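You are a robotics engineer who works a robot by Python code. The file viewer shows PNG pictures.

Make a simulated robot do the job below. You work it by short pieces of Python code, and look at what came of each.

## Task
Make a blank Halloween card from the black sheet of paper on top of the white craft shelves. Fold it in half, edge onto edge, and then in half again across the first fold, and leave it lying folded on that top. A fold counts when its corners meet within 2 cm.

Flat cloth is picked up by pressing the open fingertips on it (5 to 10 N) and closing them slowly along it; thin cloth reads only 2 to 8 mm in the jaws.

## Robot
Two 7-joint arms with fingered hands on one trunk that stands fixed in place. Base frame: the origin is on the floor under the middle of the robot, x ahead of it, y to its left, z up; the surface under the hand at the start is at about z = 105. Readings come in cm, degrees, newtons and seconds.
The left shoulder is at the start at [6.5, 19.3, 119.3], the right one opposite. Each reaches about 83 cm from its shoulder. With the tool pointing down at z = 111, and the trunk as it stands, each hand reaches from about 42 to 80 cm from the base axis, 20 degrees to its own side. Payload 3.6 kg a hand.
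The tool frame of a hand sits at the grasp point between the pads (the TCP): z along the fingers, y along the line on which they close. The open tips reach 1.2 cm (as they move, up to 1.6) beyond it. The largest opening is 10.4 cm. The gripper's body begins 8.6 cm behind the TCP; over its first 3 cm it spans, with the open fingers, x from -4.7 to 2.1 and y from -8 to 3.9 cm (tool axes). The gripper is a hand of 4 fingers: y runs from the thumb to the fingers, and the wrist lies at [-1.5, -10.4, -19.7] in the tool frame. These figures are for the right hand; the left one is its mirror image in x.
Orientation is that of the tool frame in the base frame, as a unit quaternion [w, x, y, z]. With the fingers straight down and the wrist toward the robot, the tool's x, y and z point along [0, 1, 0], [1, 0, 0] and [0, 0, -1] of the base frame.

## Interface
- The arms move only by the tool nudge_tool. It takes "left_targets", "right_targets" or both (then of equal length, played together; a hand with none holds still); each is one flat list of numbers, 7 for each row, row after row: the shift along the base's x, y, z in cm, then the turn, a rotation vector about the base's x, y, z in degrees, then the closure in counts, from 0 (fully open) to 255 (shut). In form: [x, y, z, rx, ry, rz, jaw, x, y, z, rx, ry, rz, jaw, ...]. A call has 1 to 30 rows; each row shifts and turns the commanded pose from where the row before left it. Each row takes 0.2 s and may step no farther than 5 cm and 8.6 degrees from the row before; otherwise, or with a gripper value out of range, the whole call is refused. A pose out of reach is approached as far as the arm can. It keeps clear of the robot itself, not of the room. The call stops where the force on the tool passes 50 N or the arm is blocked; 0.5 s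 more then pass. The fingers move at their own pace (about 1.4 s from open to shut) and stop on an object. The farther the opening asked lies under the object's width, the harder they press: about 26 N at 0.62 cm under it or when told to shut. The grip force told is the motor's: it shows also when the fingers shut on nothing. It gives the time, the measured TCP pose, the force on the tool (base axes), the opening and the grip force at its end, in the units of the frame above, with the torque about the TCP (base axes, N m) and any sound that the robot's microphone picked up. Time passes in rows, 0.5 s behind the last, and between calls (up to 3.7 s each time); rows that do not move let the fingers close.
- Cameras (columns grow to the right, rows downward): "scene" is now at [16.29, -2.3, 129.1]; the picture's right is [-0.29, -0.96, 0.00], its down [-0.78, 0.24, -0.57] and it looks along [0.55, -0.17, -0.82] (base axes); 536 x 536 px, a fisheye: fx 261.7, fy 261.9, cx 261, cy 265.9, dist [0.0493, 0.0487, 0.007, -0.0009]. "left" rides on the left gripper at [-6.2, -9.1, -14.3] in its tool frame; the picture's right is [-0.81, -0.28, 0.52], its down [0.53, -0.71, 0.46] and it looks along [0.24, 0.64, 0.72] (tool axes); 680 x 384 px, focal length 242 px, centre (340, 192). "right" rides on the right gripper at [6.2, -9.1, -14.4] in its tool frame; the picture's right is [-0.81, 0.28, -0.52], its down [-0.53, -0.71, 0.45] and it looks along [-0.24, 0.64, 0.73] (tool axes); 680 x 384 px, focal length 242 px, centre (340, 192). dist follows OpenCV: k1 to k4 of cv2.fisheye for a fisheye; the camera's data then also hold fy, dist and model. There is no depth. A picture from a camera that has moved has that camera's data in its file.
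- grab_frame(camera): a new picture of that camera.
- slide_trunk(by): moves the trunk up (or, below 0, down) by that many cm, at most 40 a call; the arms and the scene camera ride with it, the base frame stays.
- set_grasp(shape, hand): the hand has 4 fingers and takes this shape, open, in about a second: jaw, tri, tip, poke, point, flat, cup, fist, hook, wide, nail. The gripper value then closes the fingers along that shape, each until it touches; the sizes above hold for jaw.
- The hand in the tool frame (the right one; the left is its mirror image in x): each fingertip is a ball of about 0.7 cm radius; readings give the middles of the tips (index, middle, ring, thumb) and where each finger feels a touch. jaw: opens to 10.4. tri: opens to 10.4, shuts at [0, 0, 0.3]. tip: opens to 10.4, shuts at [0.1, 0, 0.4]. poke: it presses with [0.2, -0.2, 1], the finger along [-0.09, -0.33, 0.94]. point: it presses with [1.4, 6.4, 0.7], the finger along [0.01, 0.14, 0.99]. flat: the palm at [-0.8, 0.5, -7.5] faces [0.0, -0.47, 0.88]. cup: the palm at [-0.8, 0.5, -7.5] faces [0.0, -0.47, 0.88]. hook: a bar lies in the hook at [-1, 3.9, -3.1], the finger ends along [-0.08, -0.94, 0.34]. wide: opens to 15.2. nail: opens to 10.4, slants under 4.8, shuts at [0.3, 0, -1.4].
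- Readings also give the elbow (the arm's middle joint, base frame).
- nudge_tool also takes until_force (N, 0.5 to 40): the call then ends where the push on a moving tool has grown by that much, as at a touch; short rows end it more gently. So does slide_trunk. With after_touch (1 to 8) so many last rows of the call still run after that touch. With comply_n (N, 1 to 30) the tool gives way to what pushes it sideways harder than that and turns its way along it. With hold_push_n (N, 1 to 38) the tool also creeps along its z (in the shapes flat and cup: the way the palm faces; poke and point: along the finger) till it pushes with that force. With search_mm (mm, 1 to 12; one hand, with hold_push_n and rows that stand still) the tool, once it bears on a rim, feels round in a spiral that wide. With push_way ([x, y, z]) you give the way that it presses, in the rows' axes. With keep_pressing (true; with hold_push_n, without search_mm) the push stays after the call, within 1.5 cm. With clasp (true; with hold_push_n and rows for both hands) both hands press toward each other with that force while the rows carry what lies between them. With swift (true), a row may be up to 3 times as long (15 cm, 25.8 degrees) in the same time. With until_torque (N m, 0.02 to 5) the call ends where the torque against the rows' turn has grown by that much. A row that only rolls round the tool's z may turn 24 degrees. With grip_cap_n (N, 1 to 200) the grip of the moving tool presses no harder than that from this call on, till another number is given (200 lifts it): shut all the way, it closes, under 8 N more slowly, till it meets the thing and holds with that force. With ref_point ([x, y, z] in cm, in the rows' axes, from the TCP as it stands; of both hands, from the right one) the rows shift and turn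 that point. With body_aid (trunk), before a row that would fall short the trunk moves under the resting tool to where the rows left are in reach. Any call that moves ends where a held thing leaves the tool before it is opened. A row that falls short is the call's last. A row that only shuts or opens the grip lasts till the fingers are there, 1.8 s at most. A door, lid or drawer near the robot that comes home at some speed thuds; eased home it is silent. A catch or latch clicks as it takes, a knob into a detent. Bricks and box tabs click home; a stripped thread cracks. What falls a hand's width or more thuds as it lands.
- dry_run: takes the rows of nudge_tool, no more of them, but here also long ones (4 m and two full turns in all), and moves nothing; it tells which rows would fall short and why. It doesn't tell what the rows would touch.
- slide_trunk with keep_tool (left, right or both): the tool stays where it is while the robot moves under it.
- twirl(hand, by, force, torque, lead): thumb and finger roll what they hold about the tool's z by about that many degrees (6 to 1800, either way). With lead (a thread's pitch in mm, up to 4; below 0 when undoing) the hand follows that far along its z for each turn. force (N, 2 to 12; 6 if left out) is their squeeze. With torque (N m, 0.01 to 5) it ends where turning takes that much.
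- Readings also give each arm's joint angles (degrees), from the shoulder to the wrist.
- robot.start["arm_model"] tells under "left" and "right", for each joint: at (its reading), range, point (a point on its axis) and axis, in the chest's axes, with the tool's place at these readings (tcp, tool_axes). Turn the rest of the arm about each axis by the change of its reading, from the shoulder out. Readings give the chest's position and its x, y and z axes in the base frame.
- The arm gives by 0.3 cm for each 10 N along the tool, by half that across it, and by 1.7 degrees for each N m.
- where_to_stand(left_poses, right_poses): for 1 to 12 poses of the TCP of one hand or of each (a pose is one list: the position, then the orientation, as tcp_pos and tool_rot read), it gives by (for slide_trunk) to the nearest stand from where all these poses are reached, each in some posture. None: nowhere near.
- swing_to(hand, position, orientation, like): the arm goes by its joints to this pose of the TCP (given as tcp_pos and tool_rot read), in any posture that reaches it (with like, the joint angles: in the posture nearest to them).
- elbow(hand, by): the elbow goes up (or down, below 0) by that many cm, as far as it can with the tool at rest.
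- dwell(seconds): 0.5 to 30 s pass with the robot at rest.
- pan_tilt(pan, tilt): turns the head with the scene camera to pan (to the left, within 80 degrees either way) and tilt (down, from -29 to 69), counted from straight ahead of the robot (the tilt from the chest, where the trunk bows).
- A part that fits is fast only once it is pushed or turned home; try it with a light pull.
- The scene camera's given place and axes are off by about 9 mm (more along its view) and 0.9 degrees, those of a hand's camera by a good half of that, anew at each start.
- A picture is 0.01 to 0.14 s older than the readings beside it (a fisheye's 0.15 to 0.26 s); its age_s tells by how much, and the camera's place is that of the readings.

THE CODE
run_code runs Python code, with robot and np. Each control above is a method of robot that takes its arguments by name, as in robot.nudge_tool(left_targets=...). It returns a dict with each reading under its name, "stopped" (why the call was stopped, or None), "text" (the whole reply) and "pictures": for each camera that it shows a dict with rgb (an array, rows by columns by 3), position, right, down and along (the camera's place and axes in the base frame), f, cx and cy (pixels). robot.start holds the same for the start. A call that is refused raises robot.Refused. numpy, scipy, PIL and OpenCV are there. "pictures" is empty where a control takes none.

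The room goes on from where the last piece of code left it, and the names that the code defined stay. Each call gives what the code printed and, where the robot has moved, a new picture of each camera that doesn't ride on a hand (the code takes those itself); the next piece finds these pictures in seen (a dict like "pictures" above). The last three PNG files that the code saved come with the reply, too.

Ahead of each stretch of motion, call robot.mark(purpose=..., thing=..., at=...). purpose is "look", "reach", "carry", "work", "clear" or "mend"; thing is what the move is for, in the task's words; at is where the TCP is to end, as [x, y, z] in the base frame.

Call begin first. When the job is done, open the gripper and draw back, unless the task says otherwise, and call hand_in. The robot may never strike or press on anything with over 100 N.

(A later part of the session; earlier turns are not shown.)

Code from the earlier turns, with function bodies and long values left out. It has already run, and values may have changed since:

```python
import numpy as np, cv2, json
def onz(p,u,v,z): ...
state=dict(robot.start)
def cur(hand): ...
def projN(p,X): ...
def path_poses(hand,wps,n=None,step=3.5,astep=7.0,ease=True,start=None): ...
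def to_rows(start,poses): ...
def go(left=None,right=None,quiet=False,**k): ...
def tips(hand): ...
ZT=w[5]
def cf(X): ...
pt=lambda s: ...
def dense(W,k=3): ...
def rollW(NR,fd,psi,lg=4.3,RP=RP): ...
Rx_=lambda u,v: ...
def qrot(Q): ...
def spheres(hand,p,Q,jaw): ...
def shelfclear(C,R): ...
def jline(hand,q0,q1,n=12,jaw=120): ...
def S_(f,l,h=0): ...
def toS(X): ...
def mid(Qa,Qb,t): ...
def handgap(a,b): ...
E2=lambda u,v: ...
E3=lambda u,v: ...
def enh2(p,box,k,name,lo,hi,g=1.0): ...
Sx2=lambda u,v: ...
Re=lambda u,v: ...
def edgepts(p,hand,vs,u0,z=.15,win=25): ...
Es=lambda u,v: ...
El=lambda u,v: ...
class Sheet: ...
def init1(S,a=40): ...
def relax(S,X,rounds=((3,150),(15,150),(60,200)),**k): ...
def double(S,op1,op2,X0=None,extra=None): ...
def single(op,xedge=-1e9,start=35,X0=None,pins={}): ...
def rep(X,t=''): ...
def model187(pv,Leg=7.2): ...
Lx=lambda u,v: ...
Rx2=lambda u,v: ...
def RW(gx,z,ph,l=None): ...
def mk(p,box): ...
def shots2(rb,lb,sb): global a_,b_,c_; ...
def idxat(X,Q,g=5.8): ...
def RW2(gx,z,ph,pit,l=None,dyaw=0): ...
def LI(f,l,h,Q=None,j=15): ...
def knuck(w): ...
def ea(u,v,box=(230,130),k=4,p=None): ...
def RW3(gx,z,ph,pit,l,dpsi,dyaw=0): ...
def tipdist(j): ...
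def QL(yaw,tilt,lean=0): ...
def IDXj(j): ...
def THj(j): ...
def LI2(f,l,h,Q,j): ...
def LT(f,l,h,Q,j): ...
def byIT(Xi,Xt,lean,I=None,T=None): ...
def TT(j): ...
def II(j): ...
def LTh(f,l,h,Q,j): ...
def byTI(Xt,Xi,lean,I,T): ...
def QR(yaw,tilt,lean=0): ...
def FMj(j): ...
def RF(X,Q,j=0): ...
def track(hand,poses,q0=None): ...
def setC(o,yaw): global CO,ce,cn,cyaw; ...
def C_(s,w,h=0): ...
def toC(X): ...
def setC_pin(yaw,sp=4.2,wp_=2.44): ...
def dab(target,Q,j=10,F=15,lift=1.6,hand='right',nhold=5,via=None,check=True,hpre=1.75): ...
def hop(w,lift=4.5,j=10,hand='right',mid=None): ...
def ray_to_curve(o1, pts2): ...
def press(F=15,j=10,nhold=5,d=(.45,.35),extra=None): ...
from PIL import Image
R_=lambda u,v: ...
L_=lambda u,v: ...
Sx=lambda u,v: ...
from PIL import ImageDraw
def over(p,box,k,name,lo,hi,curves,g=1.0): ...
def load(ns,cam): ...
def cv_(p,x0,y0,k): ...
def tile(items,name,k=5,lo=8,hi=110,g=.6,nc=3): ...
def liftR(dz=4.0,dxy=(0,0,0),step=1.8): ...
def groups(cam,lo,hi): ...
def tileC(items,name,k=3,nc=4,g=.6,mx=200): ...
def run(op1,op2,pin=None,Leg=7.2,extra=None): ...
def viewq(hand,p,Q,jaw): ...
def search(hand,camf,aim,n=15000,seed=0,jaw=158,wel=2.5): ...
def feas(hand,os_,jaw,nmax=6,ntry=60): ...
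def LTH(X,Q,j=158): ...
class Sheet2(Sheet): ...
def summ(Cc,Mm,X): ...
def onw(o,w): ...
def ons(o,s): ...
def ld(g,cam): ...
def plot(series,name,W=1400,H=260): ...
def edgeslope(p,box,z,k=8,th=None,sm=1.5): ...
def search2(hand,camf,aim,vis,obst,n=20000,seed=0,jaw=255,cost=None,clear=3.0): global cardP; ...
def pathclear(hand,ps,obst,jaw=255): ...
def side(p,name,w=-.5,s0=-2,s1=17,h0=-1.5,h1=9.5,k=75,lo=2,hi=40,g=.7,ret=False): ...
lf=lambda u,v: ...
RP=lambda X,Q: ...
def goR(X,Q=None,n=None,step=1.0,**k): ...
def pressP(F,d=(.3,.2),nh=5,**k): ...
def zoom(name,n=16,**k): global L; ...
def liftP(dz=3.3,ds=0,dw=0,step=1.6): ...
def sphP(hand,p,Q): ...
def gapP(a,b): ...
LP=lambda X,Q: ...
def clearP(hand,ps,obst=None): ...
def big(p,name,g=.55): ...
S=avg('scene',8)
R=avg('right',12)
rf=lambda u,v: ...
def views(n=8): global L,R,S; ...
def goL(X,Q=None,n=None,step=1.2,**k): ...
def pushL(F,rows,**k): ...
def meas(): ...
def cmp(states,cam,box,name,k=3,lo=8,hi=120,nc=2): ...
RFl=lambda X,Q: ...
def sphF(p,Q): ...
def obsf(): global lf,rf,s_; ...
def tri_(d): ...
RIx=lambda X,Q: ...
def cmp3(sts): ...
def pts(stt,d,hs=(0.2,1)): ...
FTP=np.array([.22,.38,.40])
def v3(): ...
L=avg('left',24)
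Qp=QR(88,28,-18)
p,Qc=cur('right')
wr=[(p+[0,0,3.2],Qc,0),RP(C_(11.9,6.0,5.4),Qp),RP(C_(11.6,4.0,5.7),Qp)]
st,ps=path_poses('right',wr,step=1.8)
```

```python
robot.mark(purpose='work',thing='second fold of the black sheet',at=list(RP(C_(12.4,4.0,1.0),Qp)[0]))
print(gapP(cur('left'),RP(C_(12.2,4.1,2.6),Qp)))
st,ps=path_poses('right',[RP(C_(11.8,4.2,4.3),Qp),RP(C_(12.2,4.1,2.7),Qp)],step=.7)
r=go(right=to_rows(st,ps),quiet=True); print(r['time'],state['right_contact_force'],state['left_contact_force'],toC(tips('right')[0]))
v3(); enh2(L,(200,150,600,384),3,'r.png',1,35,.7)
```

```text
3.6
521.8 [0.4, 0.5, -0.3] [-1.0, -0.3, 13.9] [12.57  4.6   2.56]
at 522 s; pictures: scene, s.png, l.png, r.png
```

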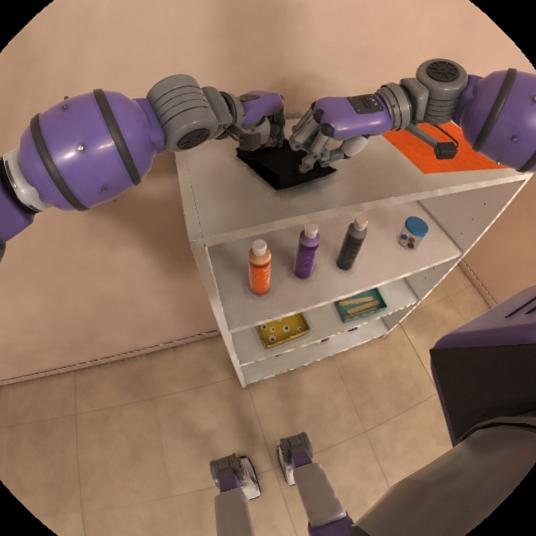

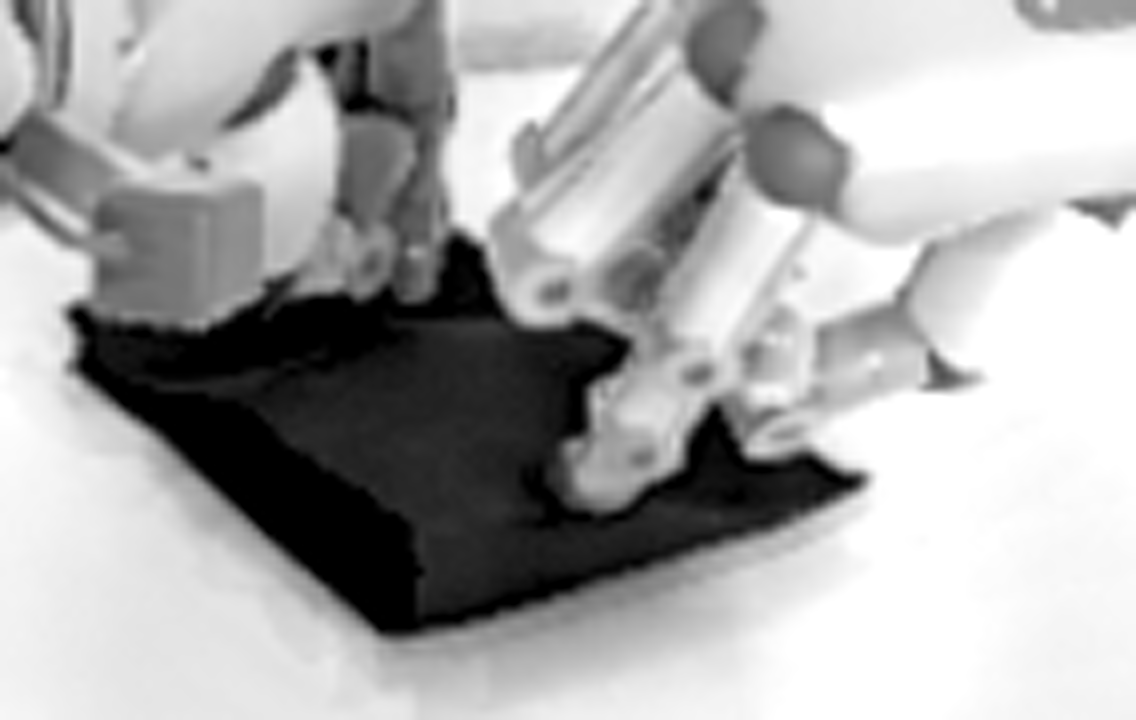

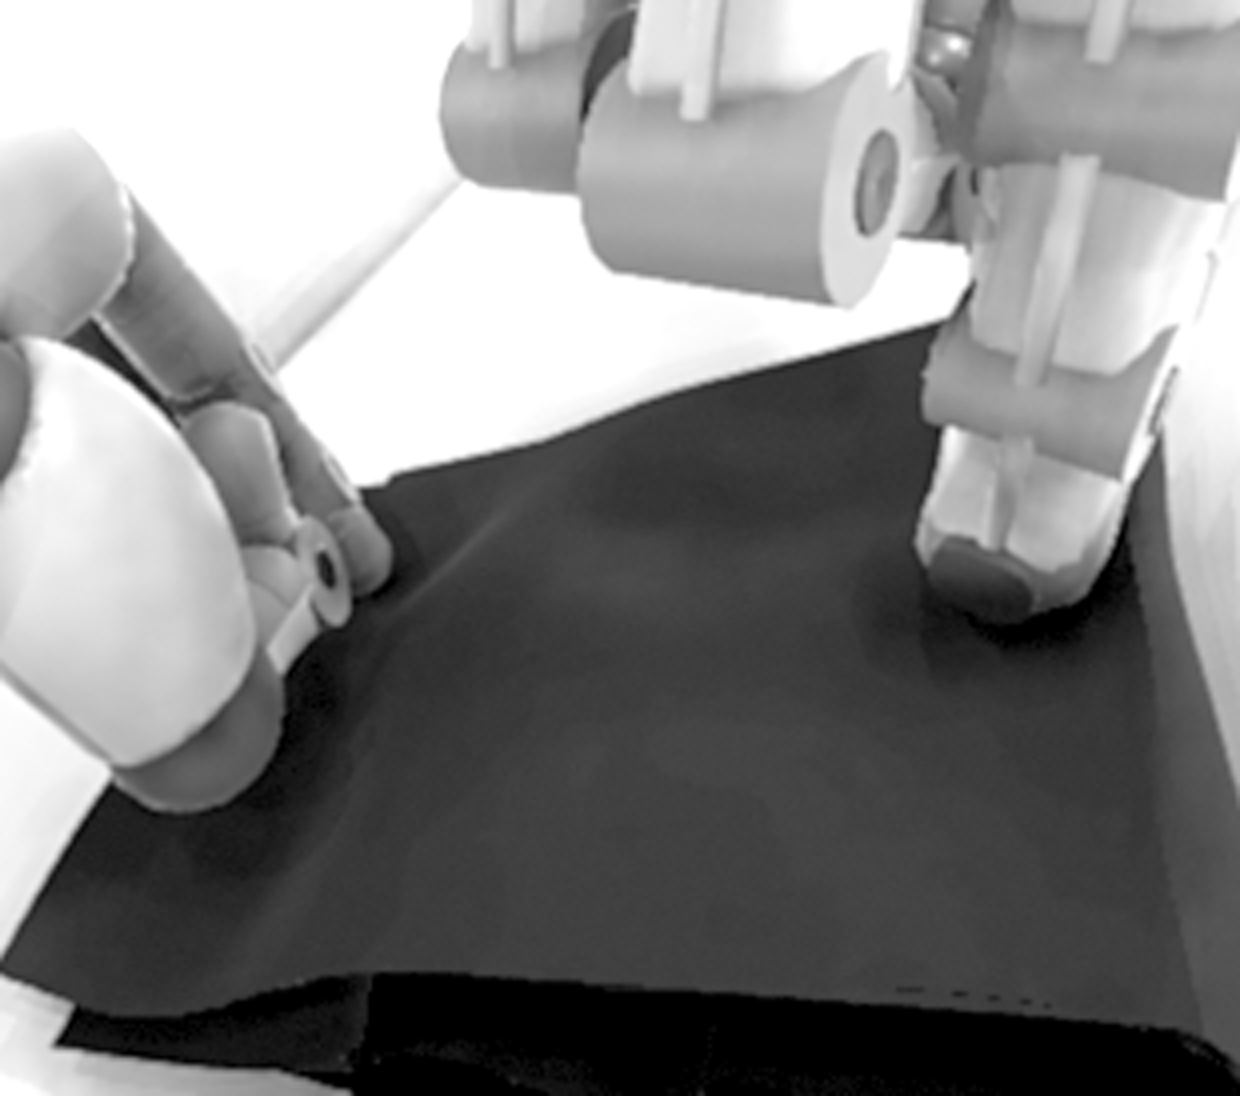

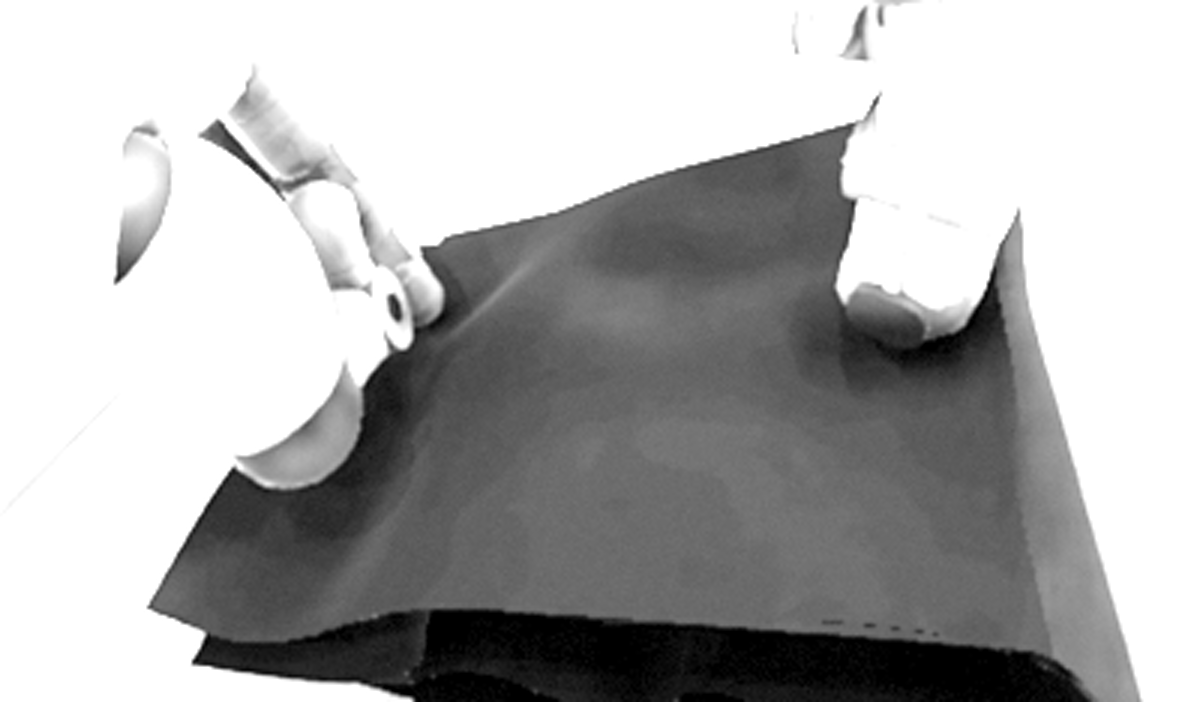

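```python
sc=cv_(S,228,110,8)
for nm,(u,v) in dict(nl=(390,632),nl2=(420,628),nm=(640,570),nr=(865,482),c1=(72,365),c4=(70,312),ridge=(460,235),old=(420,570),oldm=(600,540)).items():
    print(nm,[toC(onz(*sc(u,v),ZT+h)) for h in (0.3,1,2,3)])
```

```text
nl [array([12.39,  0.2 ,  0.3 ]), array([13.16, -0.29,  1.  ]), array([14.25, -1.  ,  2.  ]), array([15.34, -1.71,  3.  ])]
nl2 [array([12.55,  0.75,  0.3 ]), array([13.31,  0.24,  1.  ]), array([14.4 , -0.49,  2.  ]), array([15.48, -1.22,  3.  ])]
nm [array([12.96,  5.5 ,  0.3 ]), array([13.7 ,  4.84,  1.  ]), array([14.77,  3.91,  2.  ]), array([15.84,  2.98,  3.  ])]
nr [array([12.49, 11.67,  0.3 ]), array([13.25, 10.84,  1.  ]), array([14.34,  9.65,  2.  ]), array([15.43,  8.46,  3.  ])]
c1 [array([ 0.75, -0.75,  0.3 ]), array([ 1.86, -1.22,  1.  ]), array([ 3.44, -1.89,  2.  ]), array([ 5.02, -2.56,  3.  ])]
c4 [array([-1.43,  0.22,  0.3 ]), array([-0.26, -0.28,  1.  ]), array([ 1.41, -0.99,  2.  ]), array([ 3.08, -1.7 ,  3.  ])]
ridge [array([-0.3 ,  9.95,  0.3 ]), array([0.83, 9.17, 1.  ]), array([2.46, 8.05, 2.  ]), array([4.08, 6.93, 3.  ])]
old [array([11.  ,  1.72,  0.3 ]), array([11.81,  1.18,  1.  ]), array([12.96,  0.41,  2.  ]), array([14.11, -0.37,  3.  ])]
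oldm [array([11.78,  5.38,  0.3 ]), array([12.57,  4.74,  1.  ]), array([13.68,  3.81,  2.  ]), array([14.8 ,  2.88,  3.  ])]
at 522 s; pictures: none, as the robot has not moved
```

```python
enh2(R,(180,60,460,384),3.5,'r.png',4,140,.55)
print(toC(R['position']),toC(S['position']))
import itertools
def drawC(p,box,k,name,pts,lo=4,hi=140,g=.55):
    enh2(p,box,k,name,lo,hi,g); im=Image.open(name).convert('RGB'); D=ImageDraw.Draw(im)
    for X,col in pts:
        uv=projN(p,np.array(X)[None])[0]; x=(uv[0]-box[0]+.5)*k-.5; y=(uv[1]-box[1]+.5)*k-.5
        D.ellipse([x-2,y-2,x+2,y+2],fill=col)
    im.save(name)
pts=[(C_(s,w,h),c) for s,h,c in((13,.5,'red'),(14,.5,'yellow')) for w in np.arange(0,12.1,1)]
drawC(R,(180,60,460,384),4,'r.png',pts); drawC(S,(228,110,370,200),8,'s.png',pts,8,120,.6)
```

```text
[23.84 17.13  9.56] [ 38.46 -16.74  24.17]
at 522 s; pictures: r.png, s.png
```

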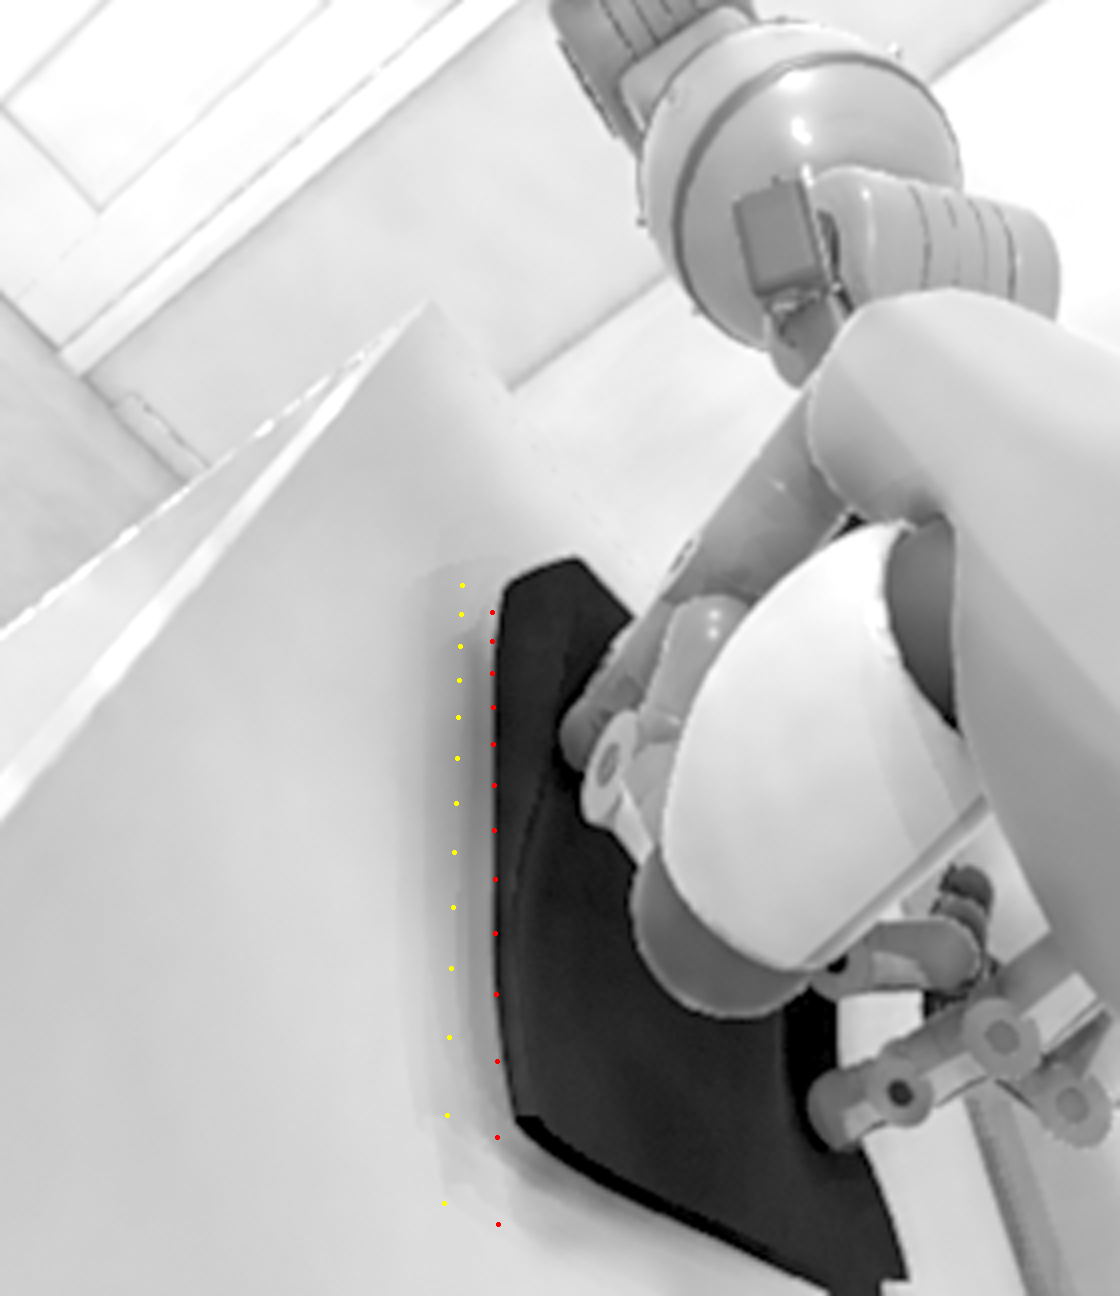

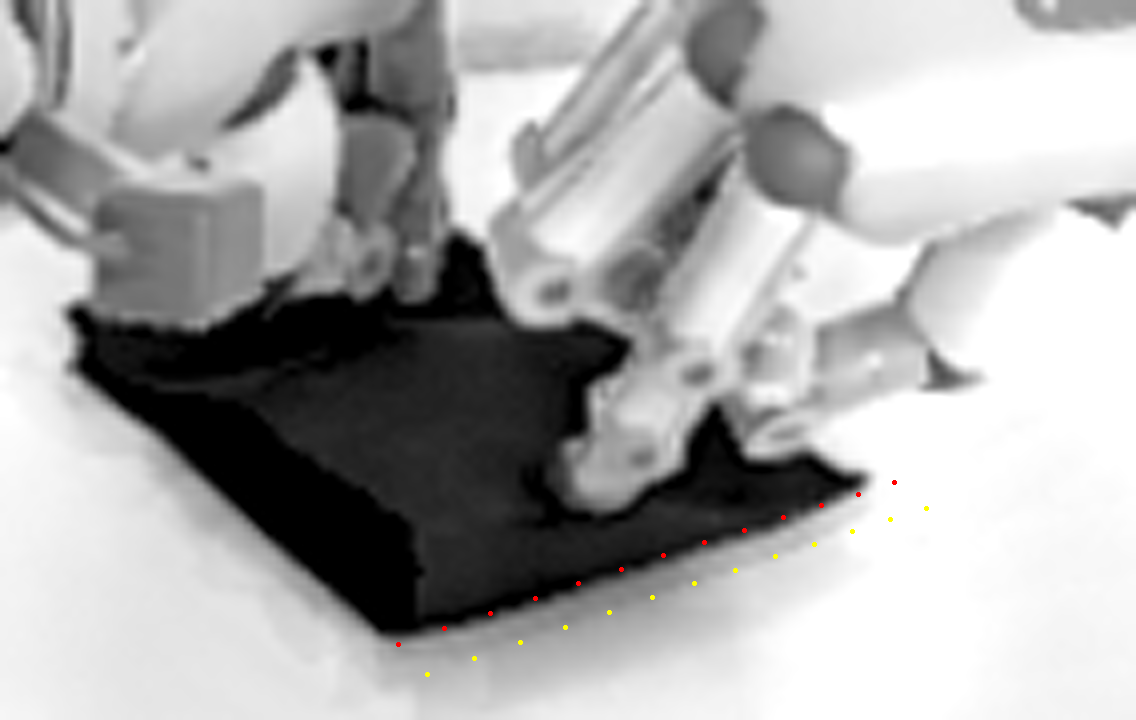

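```python
p,Qc=cur('right')
d=(-ce*.1+cn*.2)/3
r=go(right=[[d[0],d[1],-x,0,0,0,0] for x in (.5,.45,.35)]+[[0,0,0,0,0,0,0]]*5,hold_push_n=18,push_way=[0,0,-1],keep_pressing=True,quiet=True)
print(r['time'],r['stopped'],state['right_mean force'],state['left_contact_force'],toC(tips('right')[0]),toC(tips('left')[0]))
v3(); enh2(R,(180,60,460,384),3.5,'r.png',4,140,.55); enh2(L,(200,130,620,384),3,'l.png',1,60,.6)
```

```text
523.7 None [2.51, -2.7, 16.61] [-1.6, 0.2, 14.3] [12.36  4.17  0.95] [1.63 7.32 0.95]
at 524 s; pictures: scene, s.png, r.png, l.png
```

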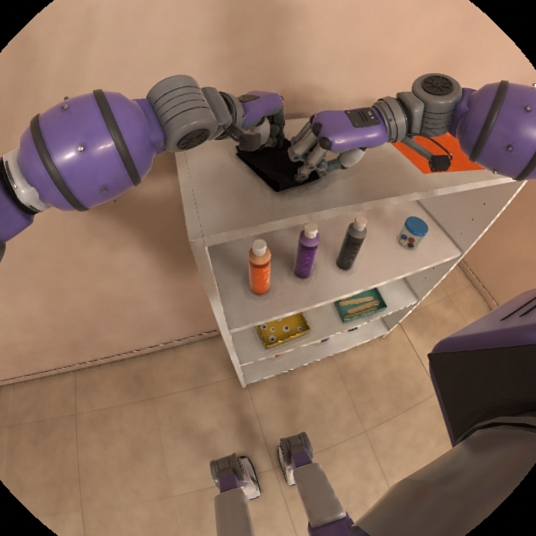

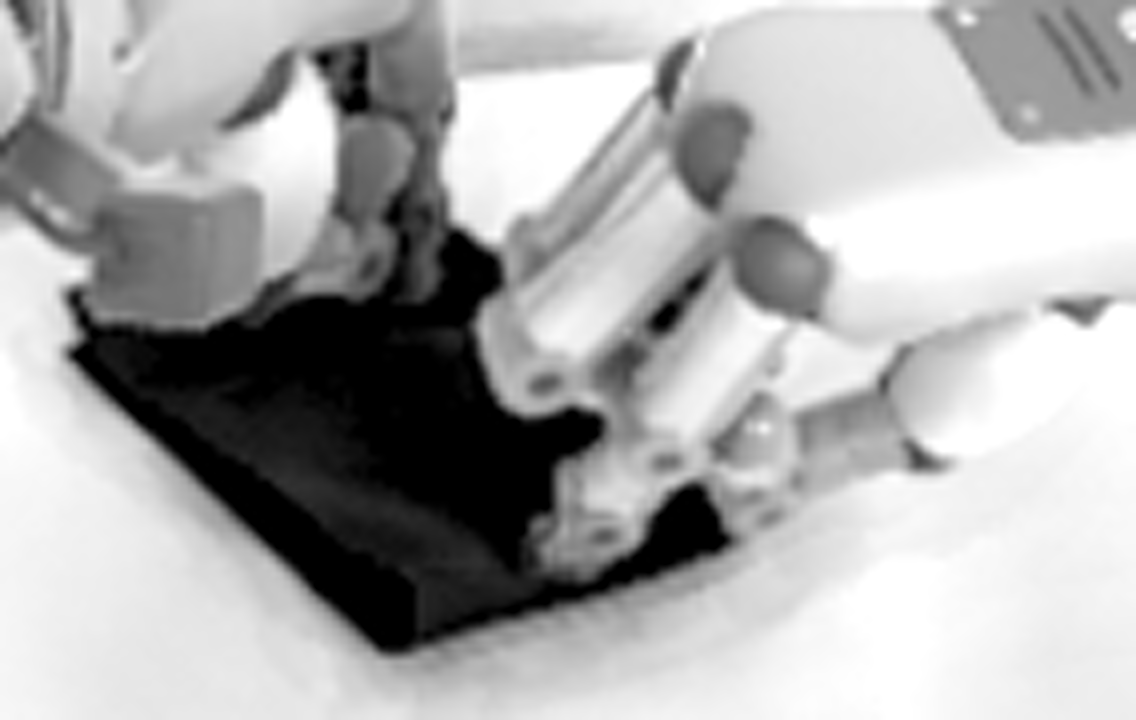

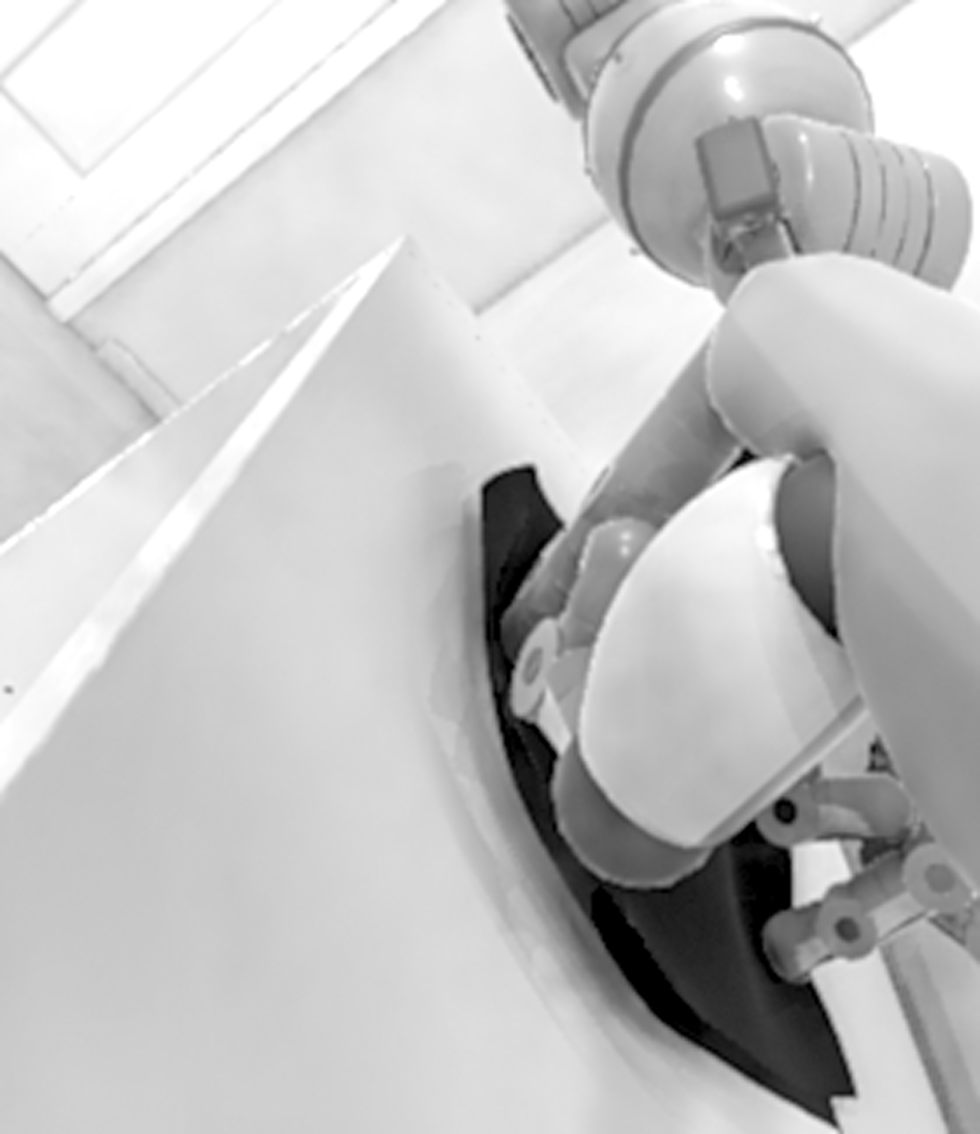

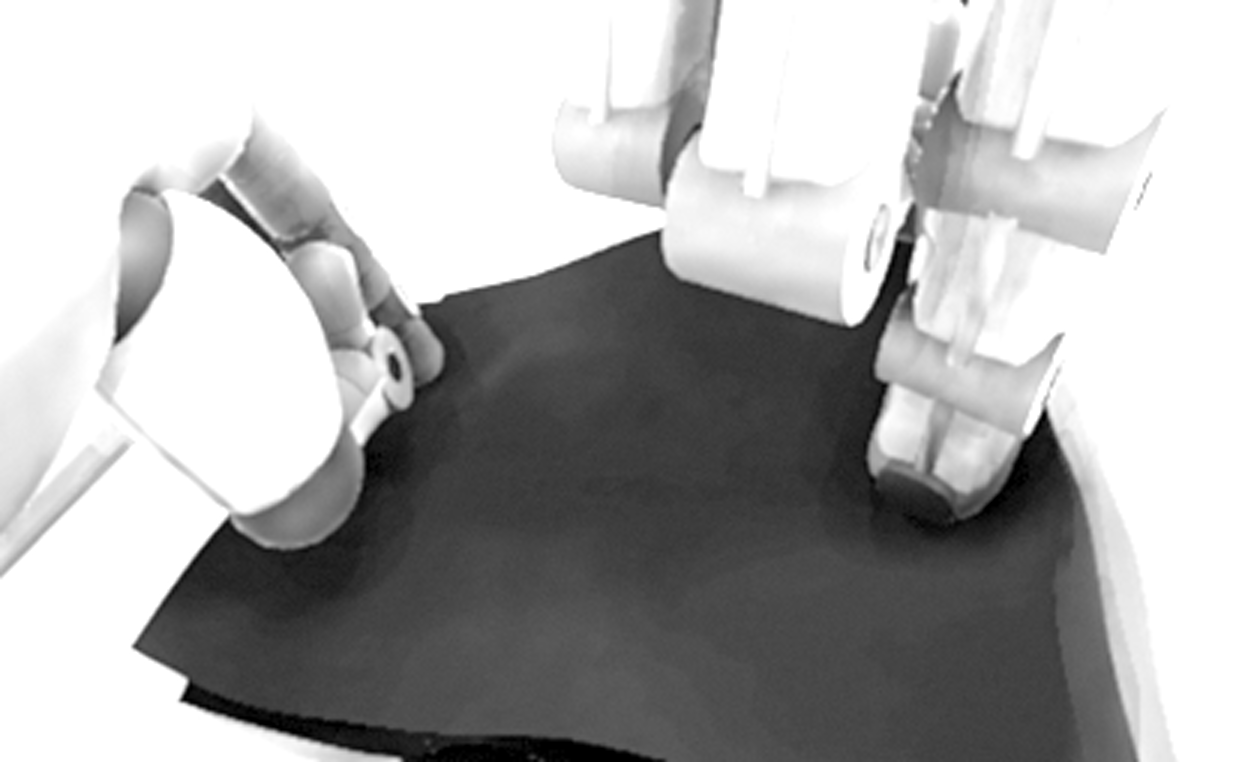

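```python
for Q,nm in ((Qp,'Qp'),(QR(88,35,-18),'35'),(QR(88,42,-18),'42'),(QR(75,35,-18),'75/35')):
    print(nm,[[gapP(cur('left'),RP(C_(12.3,w,h),Q)) for h in (1,2.5,4.2)] for w in (2.2,1.5,.8)], clearP('right',*RP(C_(12.3,1.5,1),Q)[:2]) if False else '')
print(FTP)
```

```text
Qp [[2.4, 1.8, 1.5], [1.9, 1.2, 0.8], [1.3, 0.5, 0.1]] 
35 [[3.0, 2.4, 2.1], [2.4, 1.7, 1.4], [1.8, 1.1, 0.7]] 
42 [[3.5, 3.0, 2.7], [2.9, 2.3, 2.0], [2.3, 1.6, 1.3]] 
75/35 [[2.9, 2.3, 2.0], [2.3, 1.6, 1.3], [1.7, 1.0, 0.6]] 
[0.22 0.38 0.4 ]
at 524 s; pictures: none, as the robot has not moved
```

```python
Q2=QR(88,33,-18)
print(clearP('right',[RP(C_(12.3,1.3,1),Q2),RP(C_(12.3,1.3,1),Qp)]))
robot.mark(purpose='work',thing='second fold of the black sheet',at=list(RP(C_(12.4,1.2,1.0),Q2)[0]))
p,Qc=cur('right'); Fz=state['right_contact_force'][2]
wps=[(p+[0,0,3.0],Qc,0),RP(C_(12.0,2.6,5.0),QR(88,31,-18)),RP(C_(11.7,1.3,4.6),Q2),RP(C_(12.1,1.0,2.6),Q2)]
print([gapP(cur('left'),w) for w in wps])
st,ps=path_poses('right',wps,step=1.0)
r=go(right=to_rows((p-[0,0,.03*Fz],Qc),ps),quiet=True); print(r['time'],r['stopped'],state['right_contact_force'],state['left_contact_force'],toC(tips('right')[0]))
v3(); enh2(R,(180,60,460,384),3.5,'r.png',4,140,.55); enh2(L,(200,130,680,384),2.5,'l.png',1,60,.6)
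```

```text
[(-0.4, 0.2), (-0.3, 0.2)]
[3.3, 2.3, 1.2, 1.1]
526.2 None [0.5, 0.0, 0.4] [-1.8, 0.5, 14.3] [12.12  1.21  2.4 ]
at 526 s; pictures: scene, s.png, r.png, l.png
```

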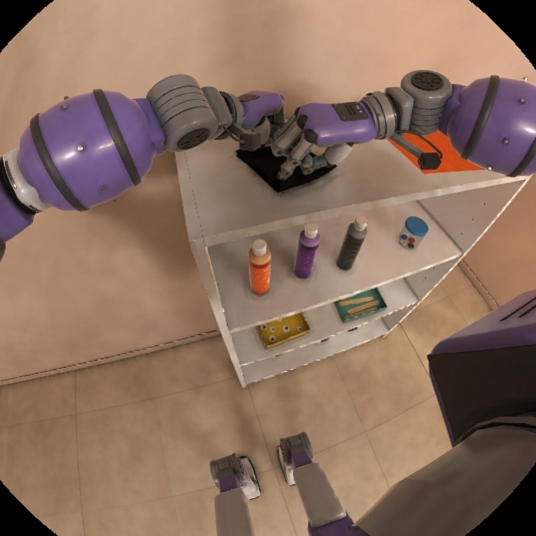

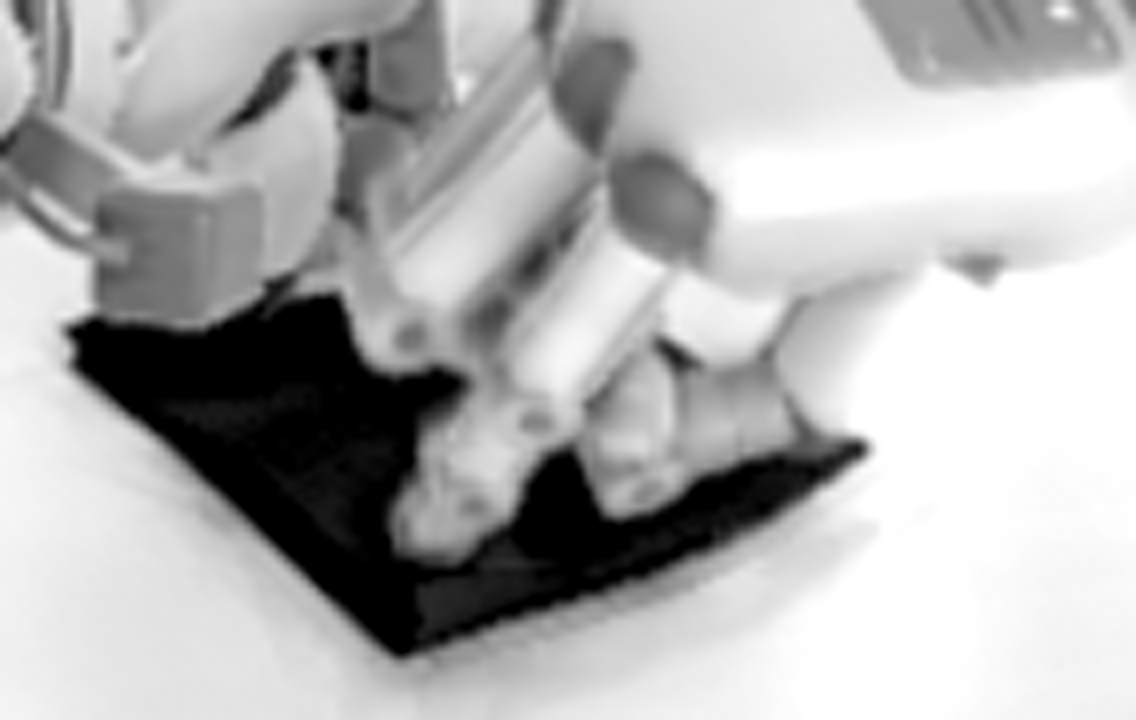

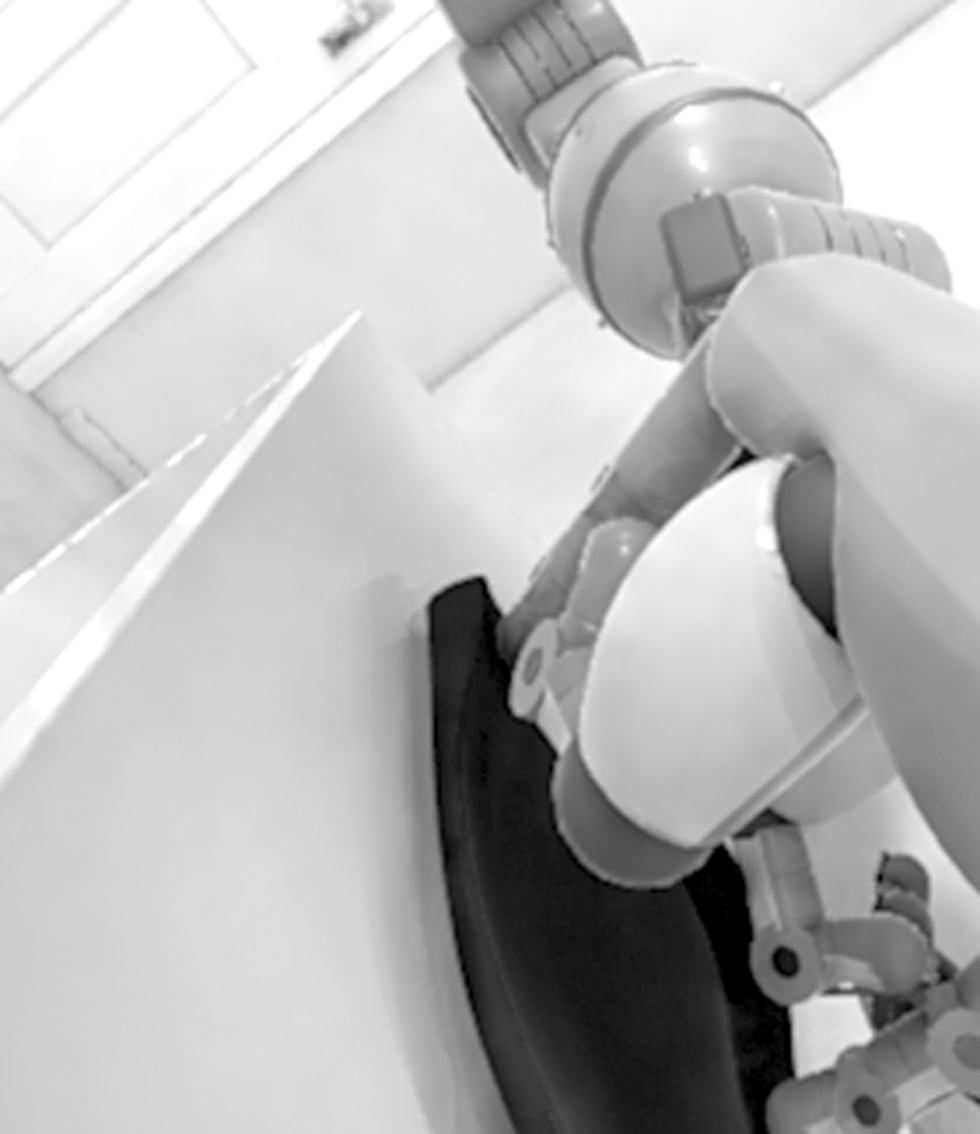

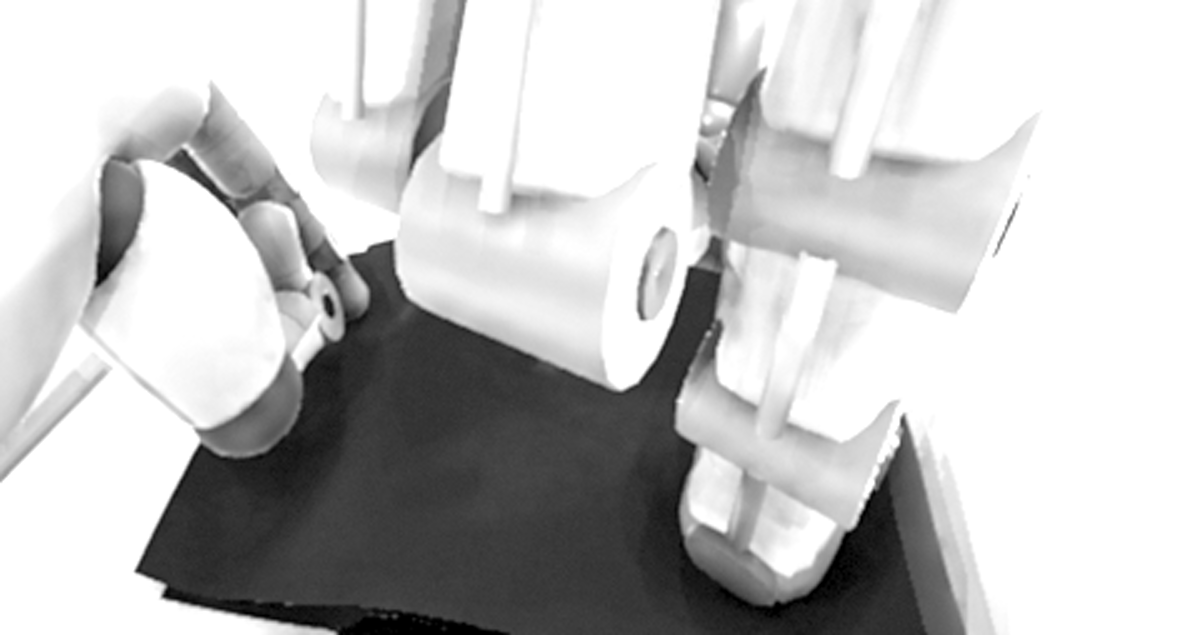

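```python
d=(-ce*.45+cn*.15)/3
r=go(right=[[d[0],d[1],-x,0,0,0,0] for x in (.45,.4,.3)]+[[0,0,0,0,0,0,0]]*5,hold_push_n=18,push_way=[0,0,-1],keep_pressing=True,quiet=True)
print(r['time'],r['stopped'],state['right_mean force'],state['left_contact_force'],toC(tips('right')[0]),toC(tips('left')[0]))
v3(); enh2(R,(180,60,460,384),3.5,'r.png',4,140,.55); enh2(L,(200,130,680,384),2.5,'l.png',1,60,.6)
```

```text
528.4 None [6.19, -1.62, 17.82] [-1.0, -0.1, 14.0] [12.36  1.15  0.94] [1.62 7.35 0.95]
at 528 s; pictures: scene, s.png, r.png, l.png
```

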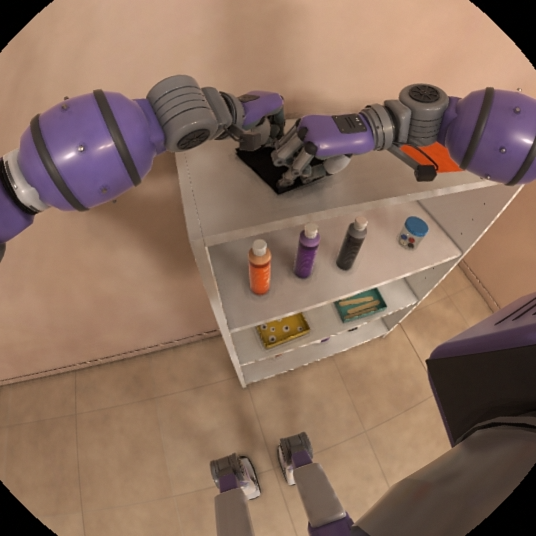

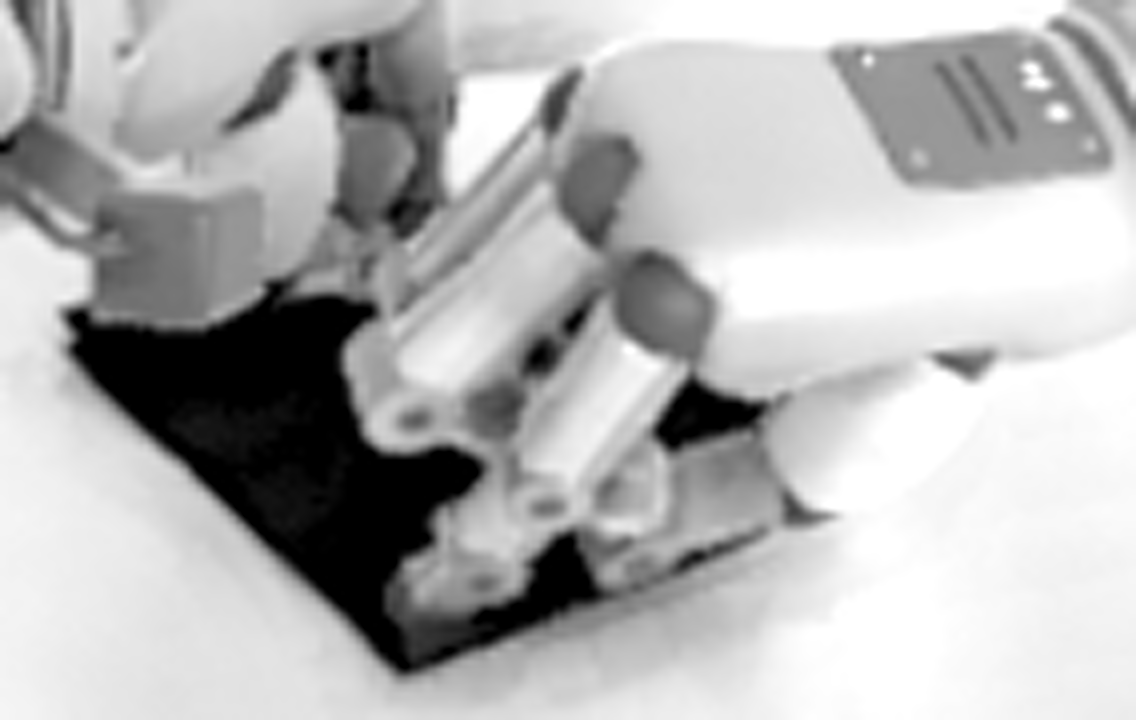

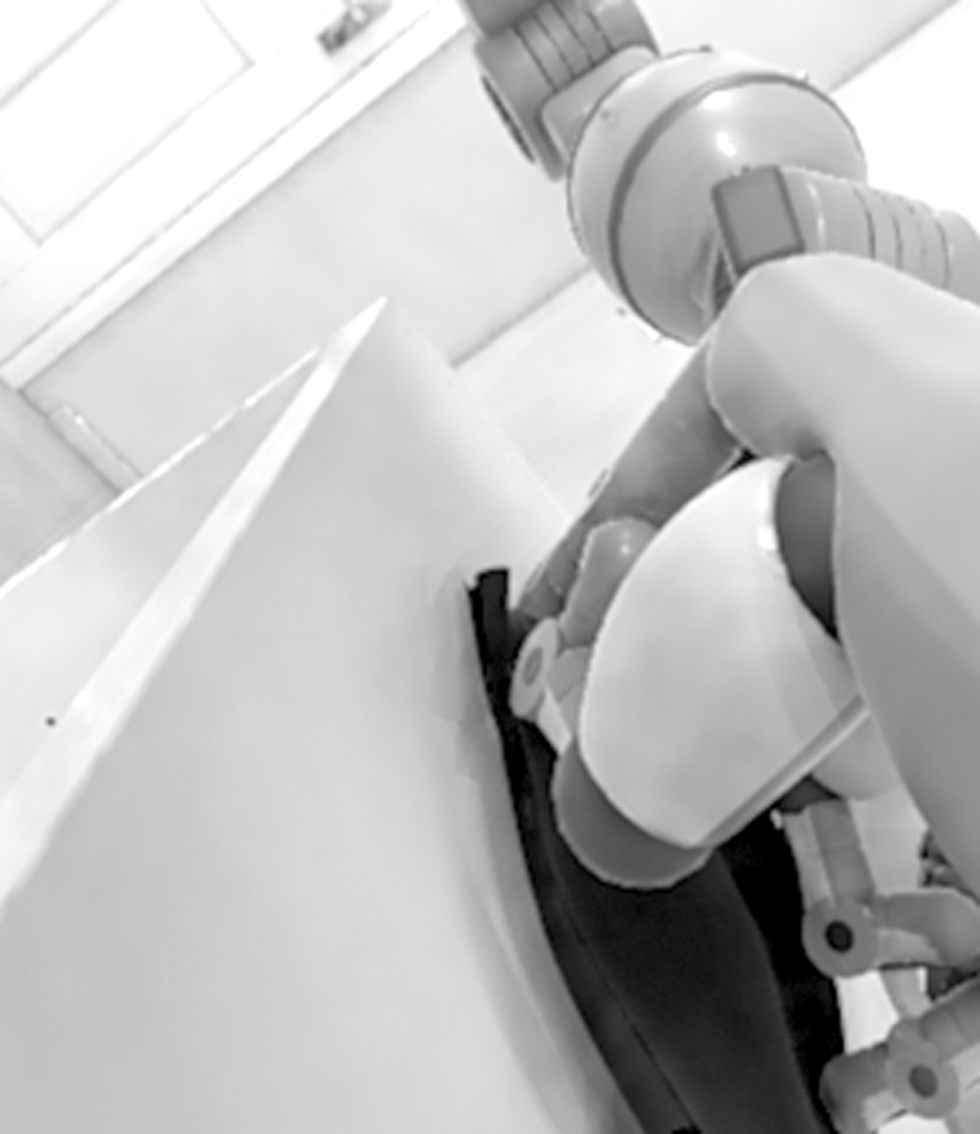

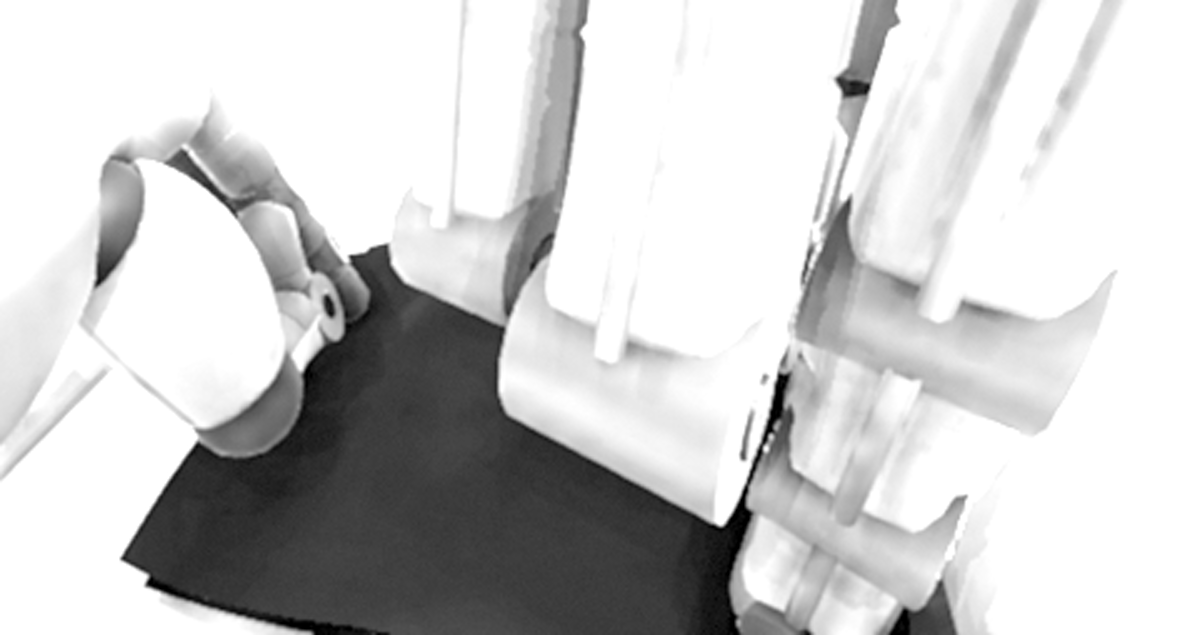

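```python
for nm,(u,v) in dict(nl=(405,673),n2=(480,645),n3=(560,612),n4=(700,560)).items():
    print(nm,[toC(onz(*sc(u,v),ZT+h)) for h in (0.1,.4,.8)])
pts=[(C_(s,w,h),c) for s,h,c in((13,.2,'red'),(14,.2,'yellow')) for w in np.arange(0,12.1,1)]
drawC(R,(220,180,460,384),5,'r.png',pts); drawC(S,(228,110,370,200),8,'s.png',pts,8,120,.6)
```

```text
nl [array([13.35, -0.05,  0.1 ]), array([13.66, -0.26,  0.4 ]), array([14.08, -0.54,  0.8 ])]
n2 [array([13.3,  1.6,  0.1]), array([13.61,  1.38,  0.4 ]), array([14.03,  1.07,  0.8 ])]
n3 [array([13.15,  3.5 ,  0.1 ]), array([13.47,  3.25,  0.4 ]), array([13.89,  2.92,  0.8 ])]
n4 [array([13.  ,  6.96,  0.1 ]), array([13.32,  6.67,  0.4 ]), array([13.74,  6.27,  0.8 ])]
at 528 s; pictures: r.png, s.png
```

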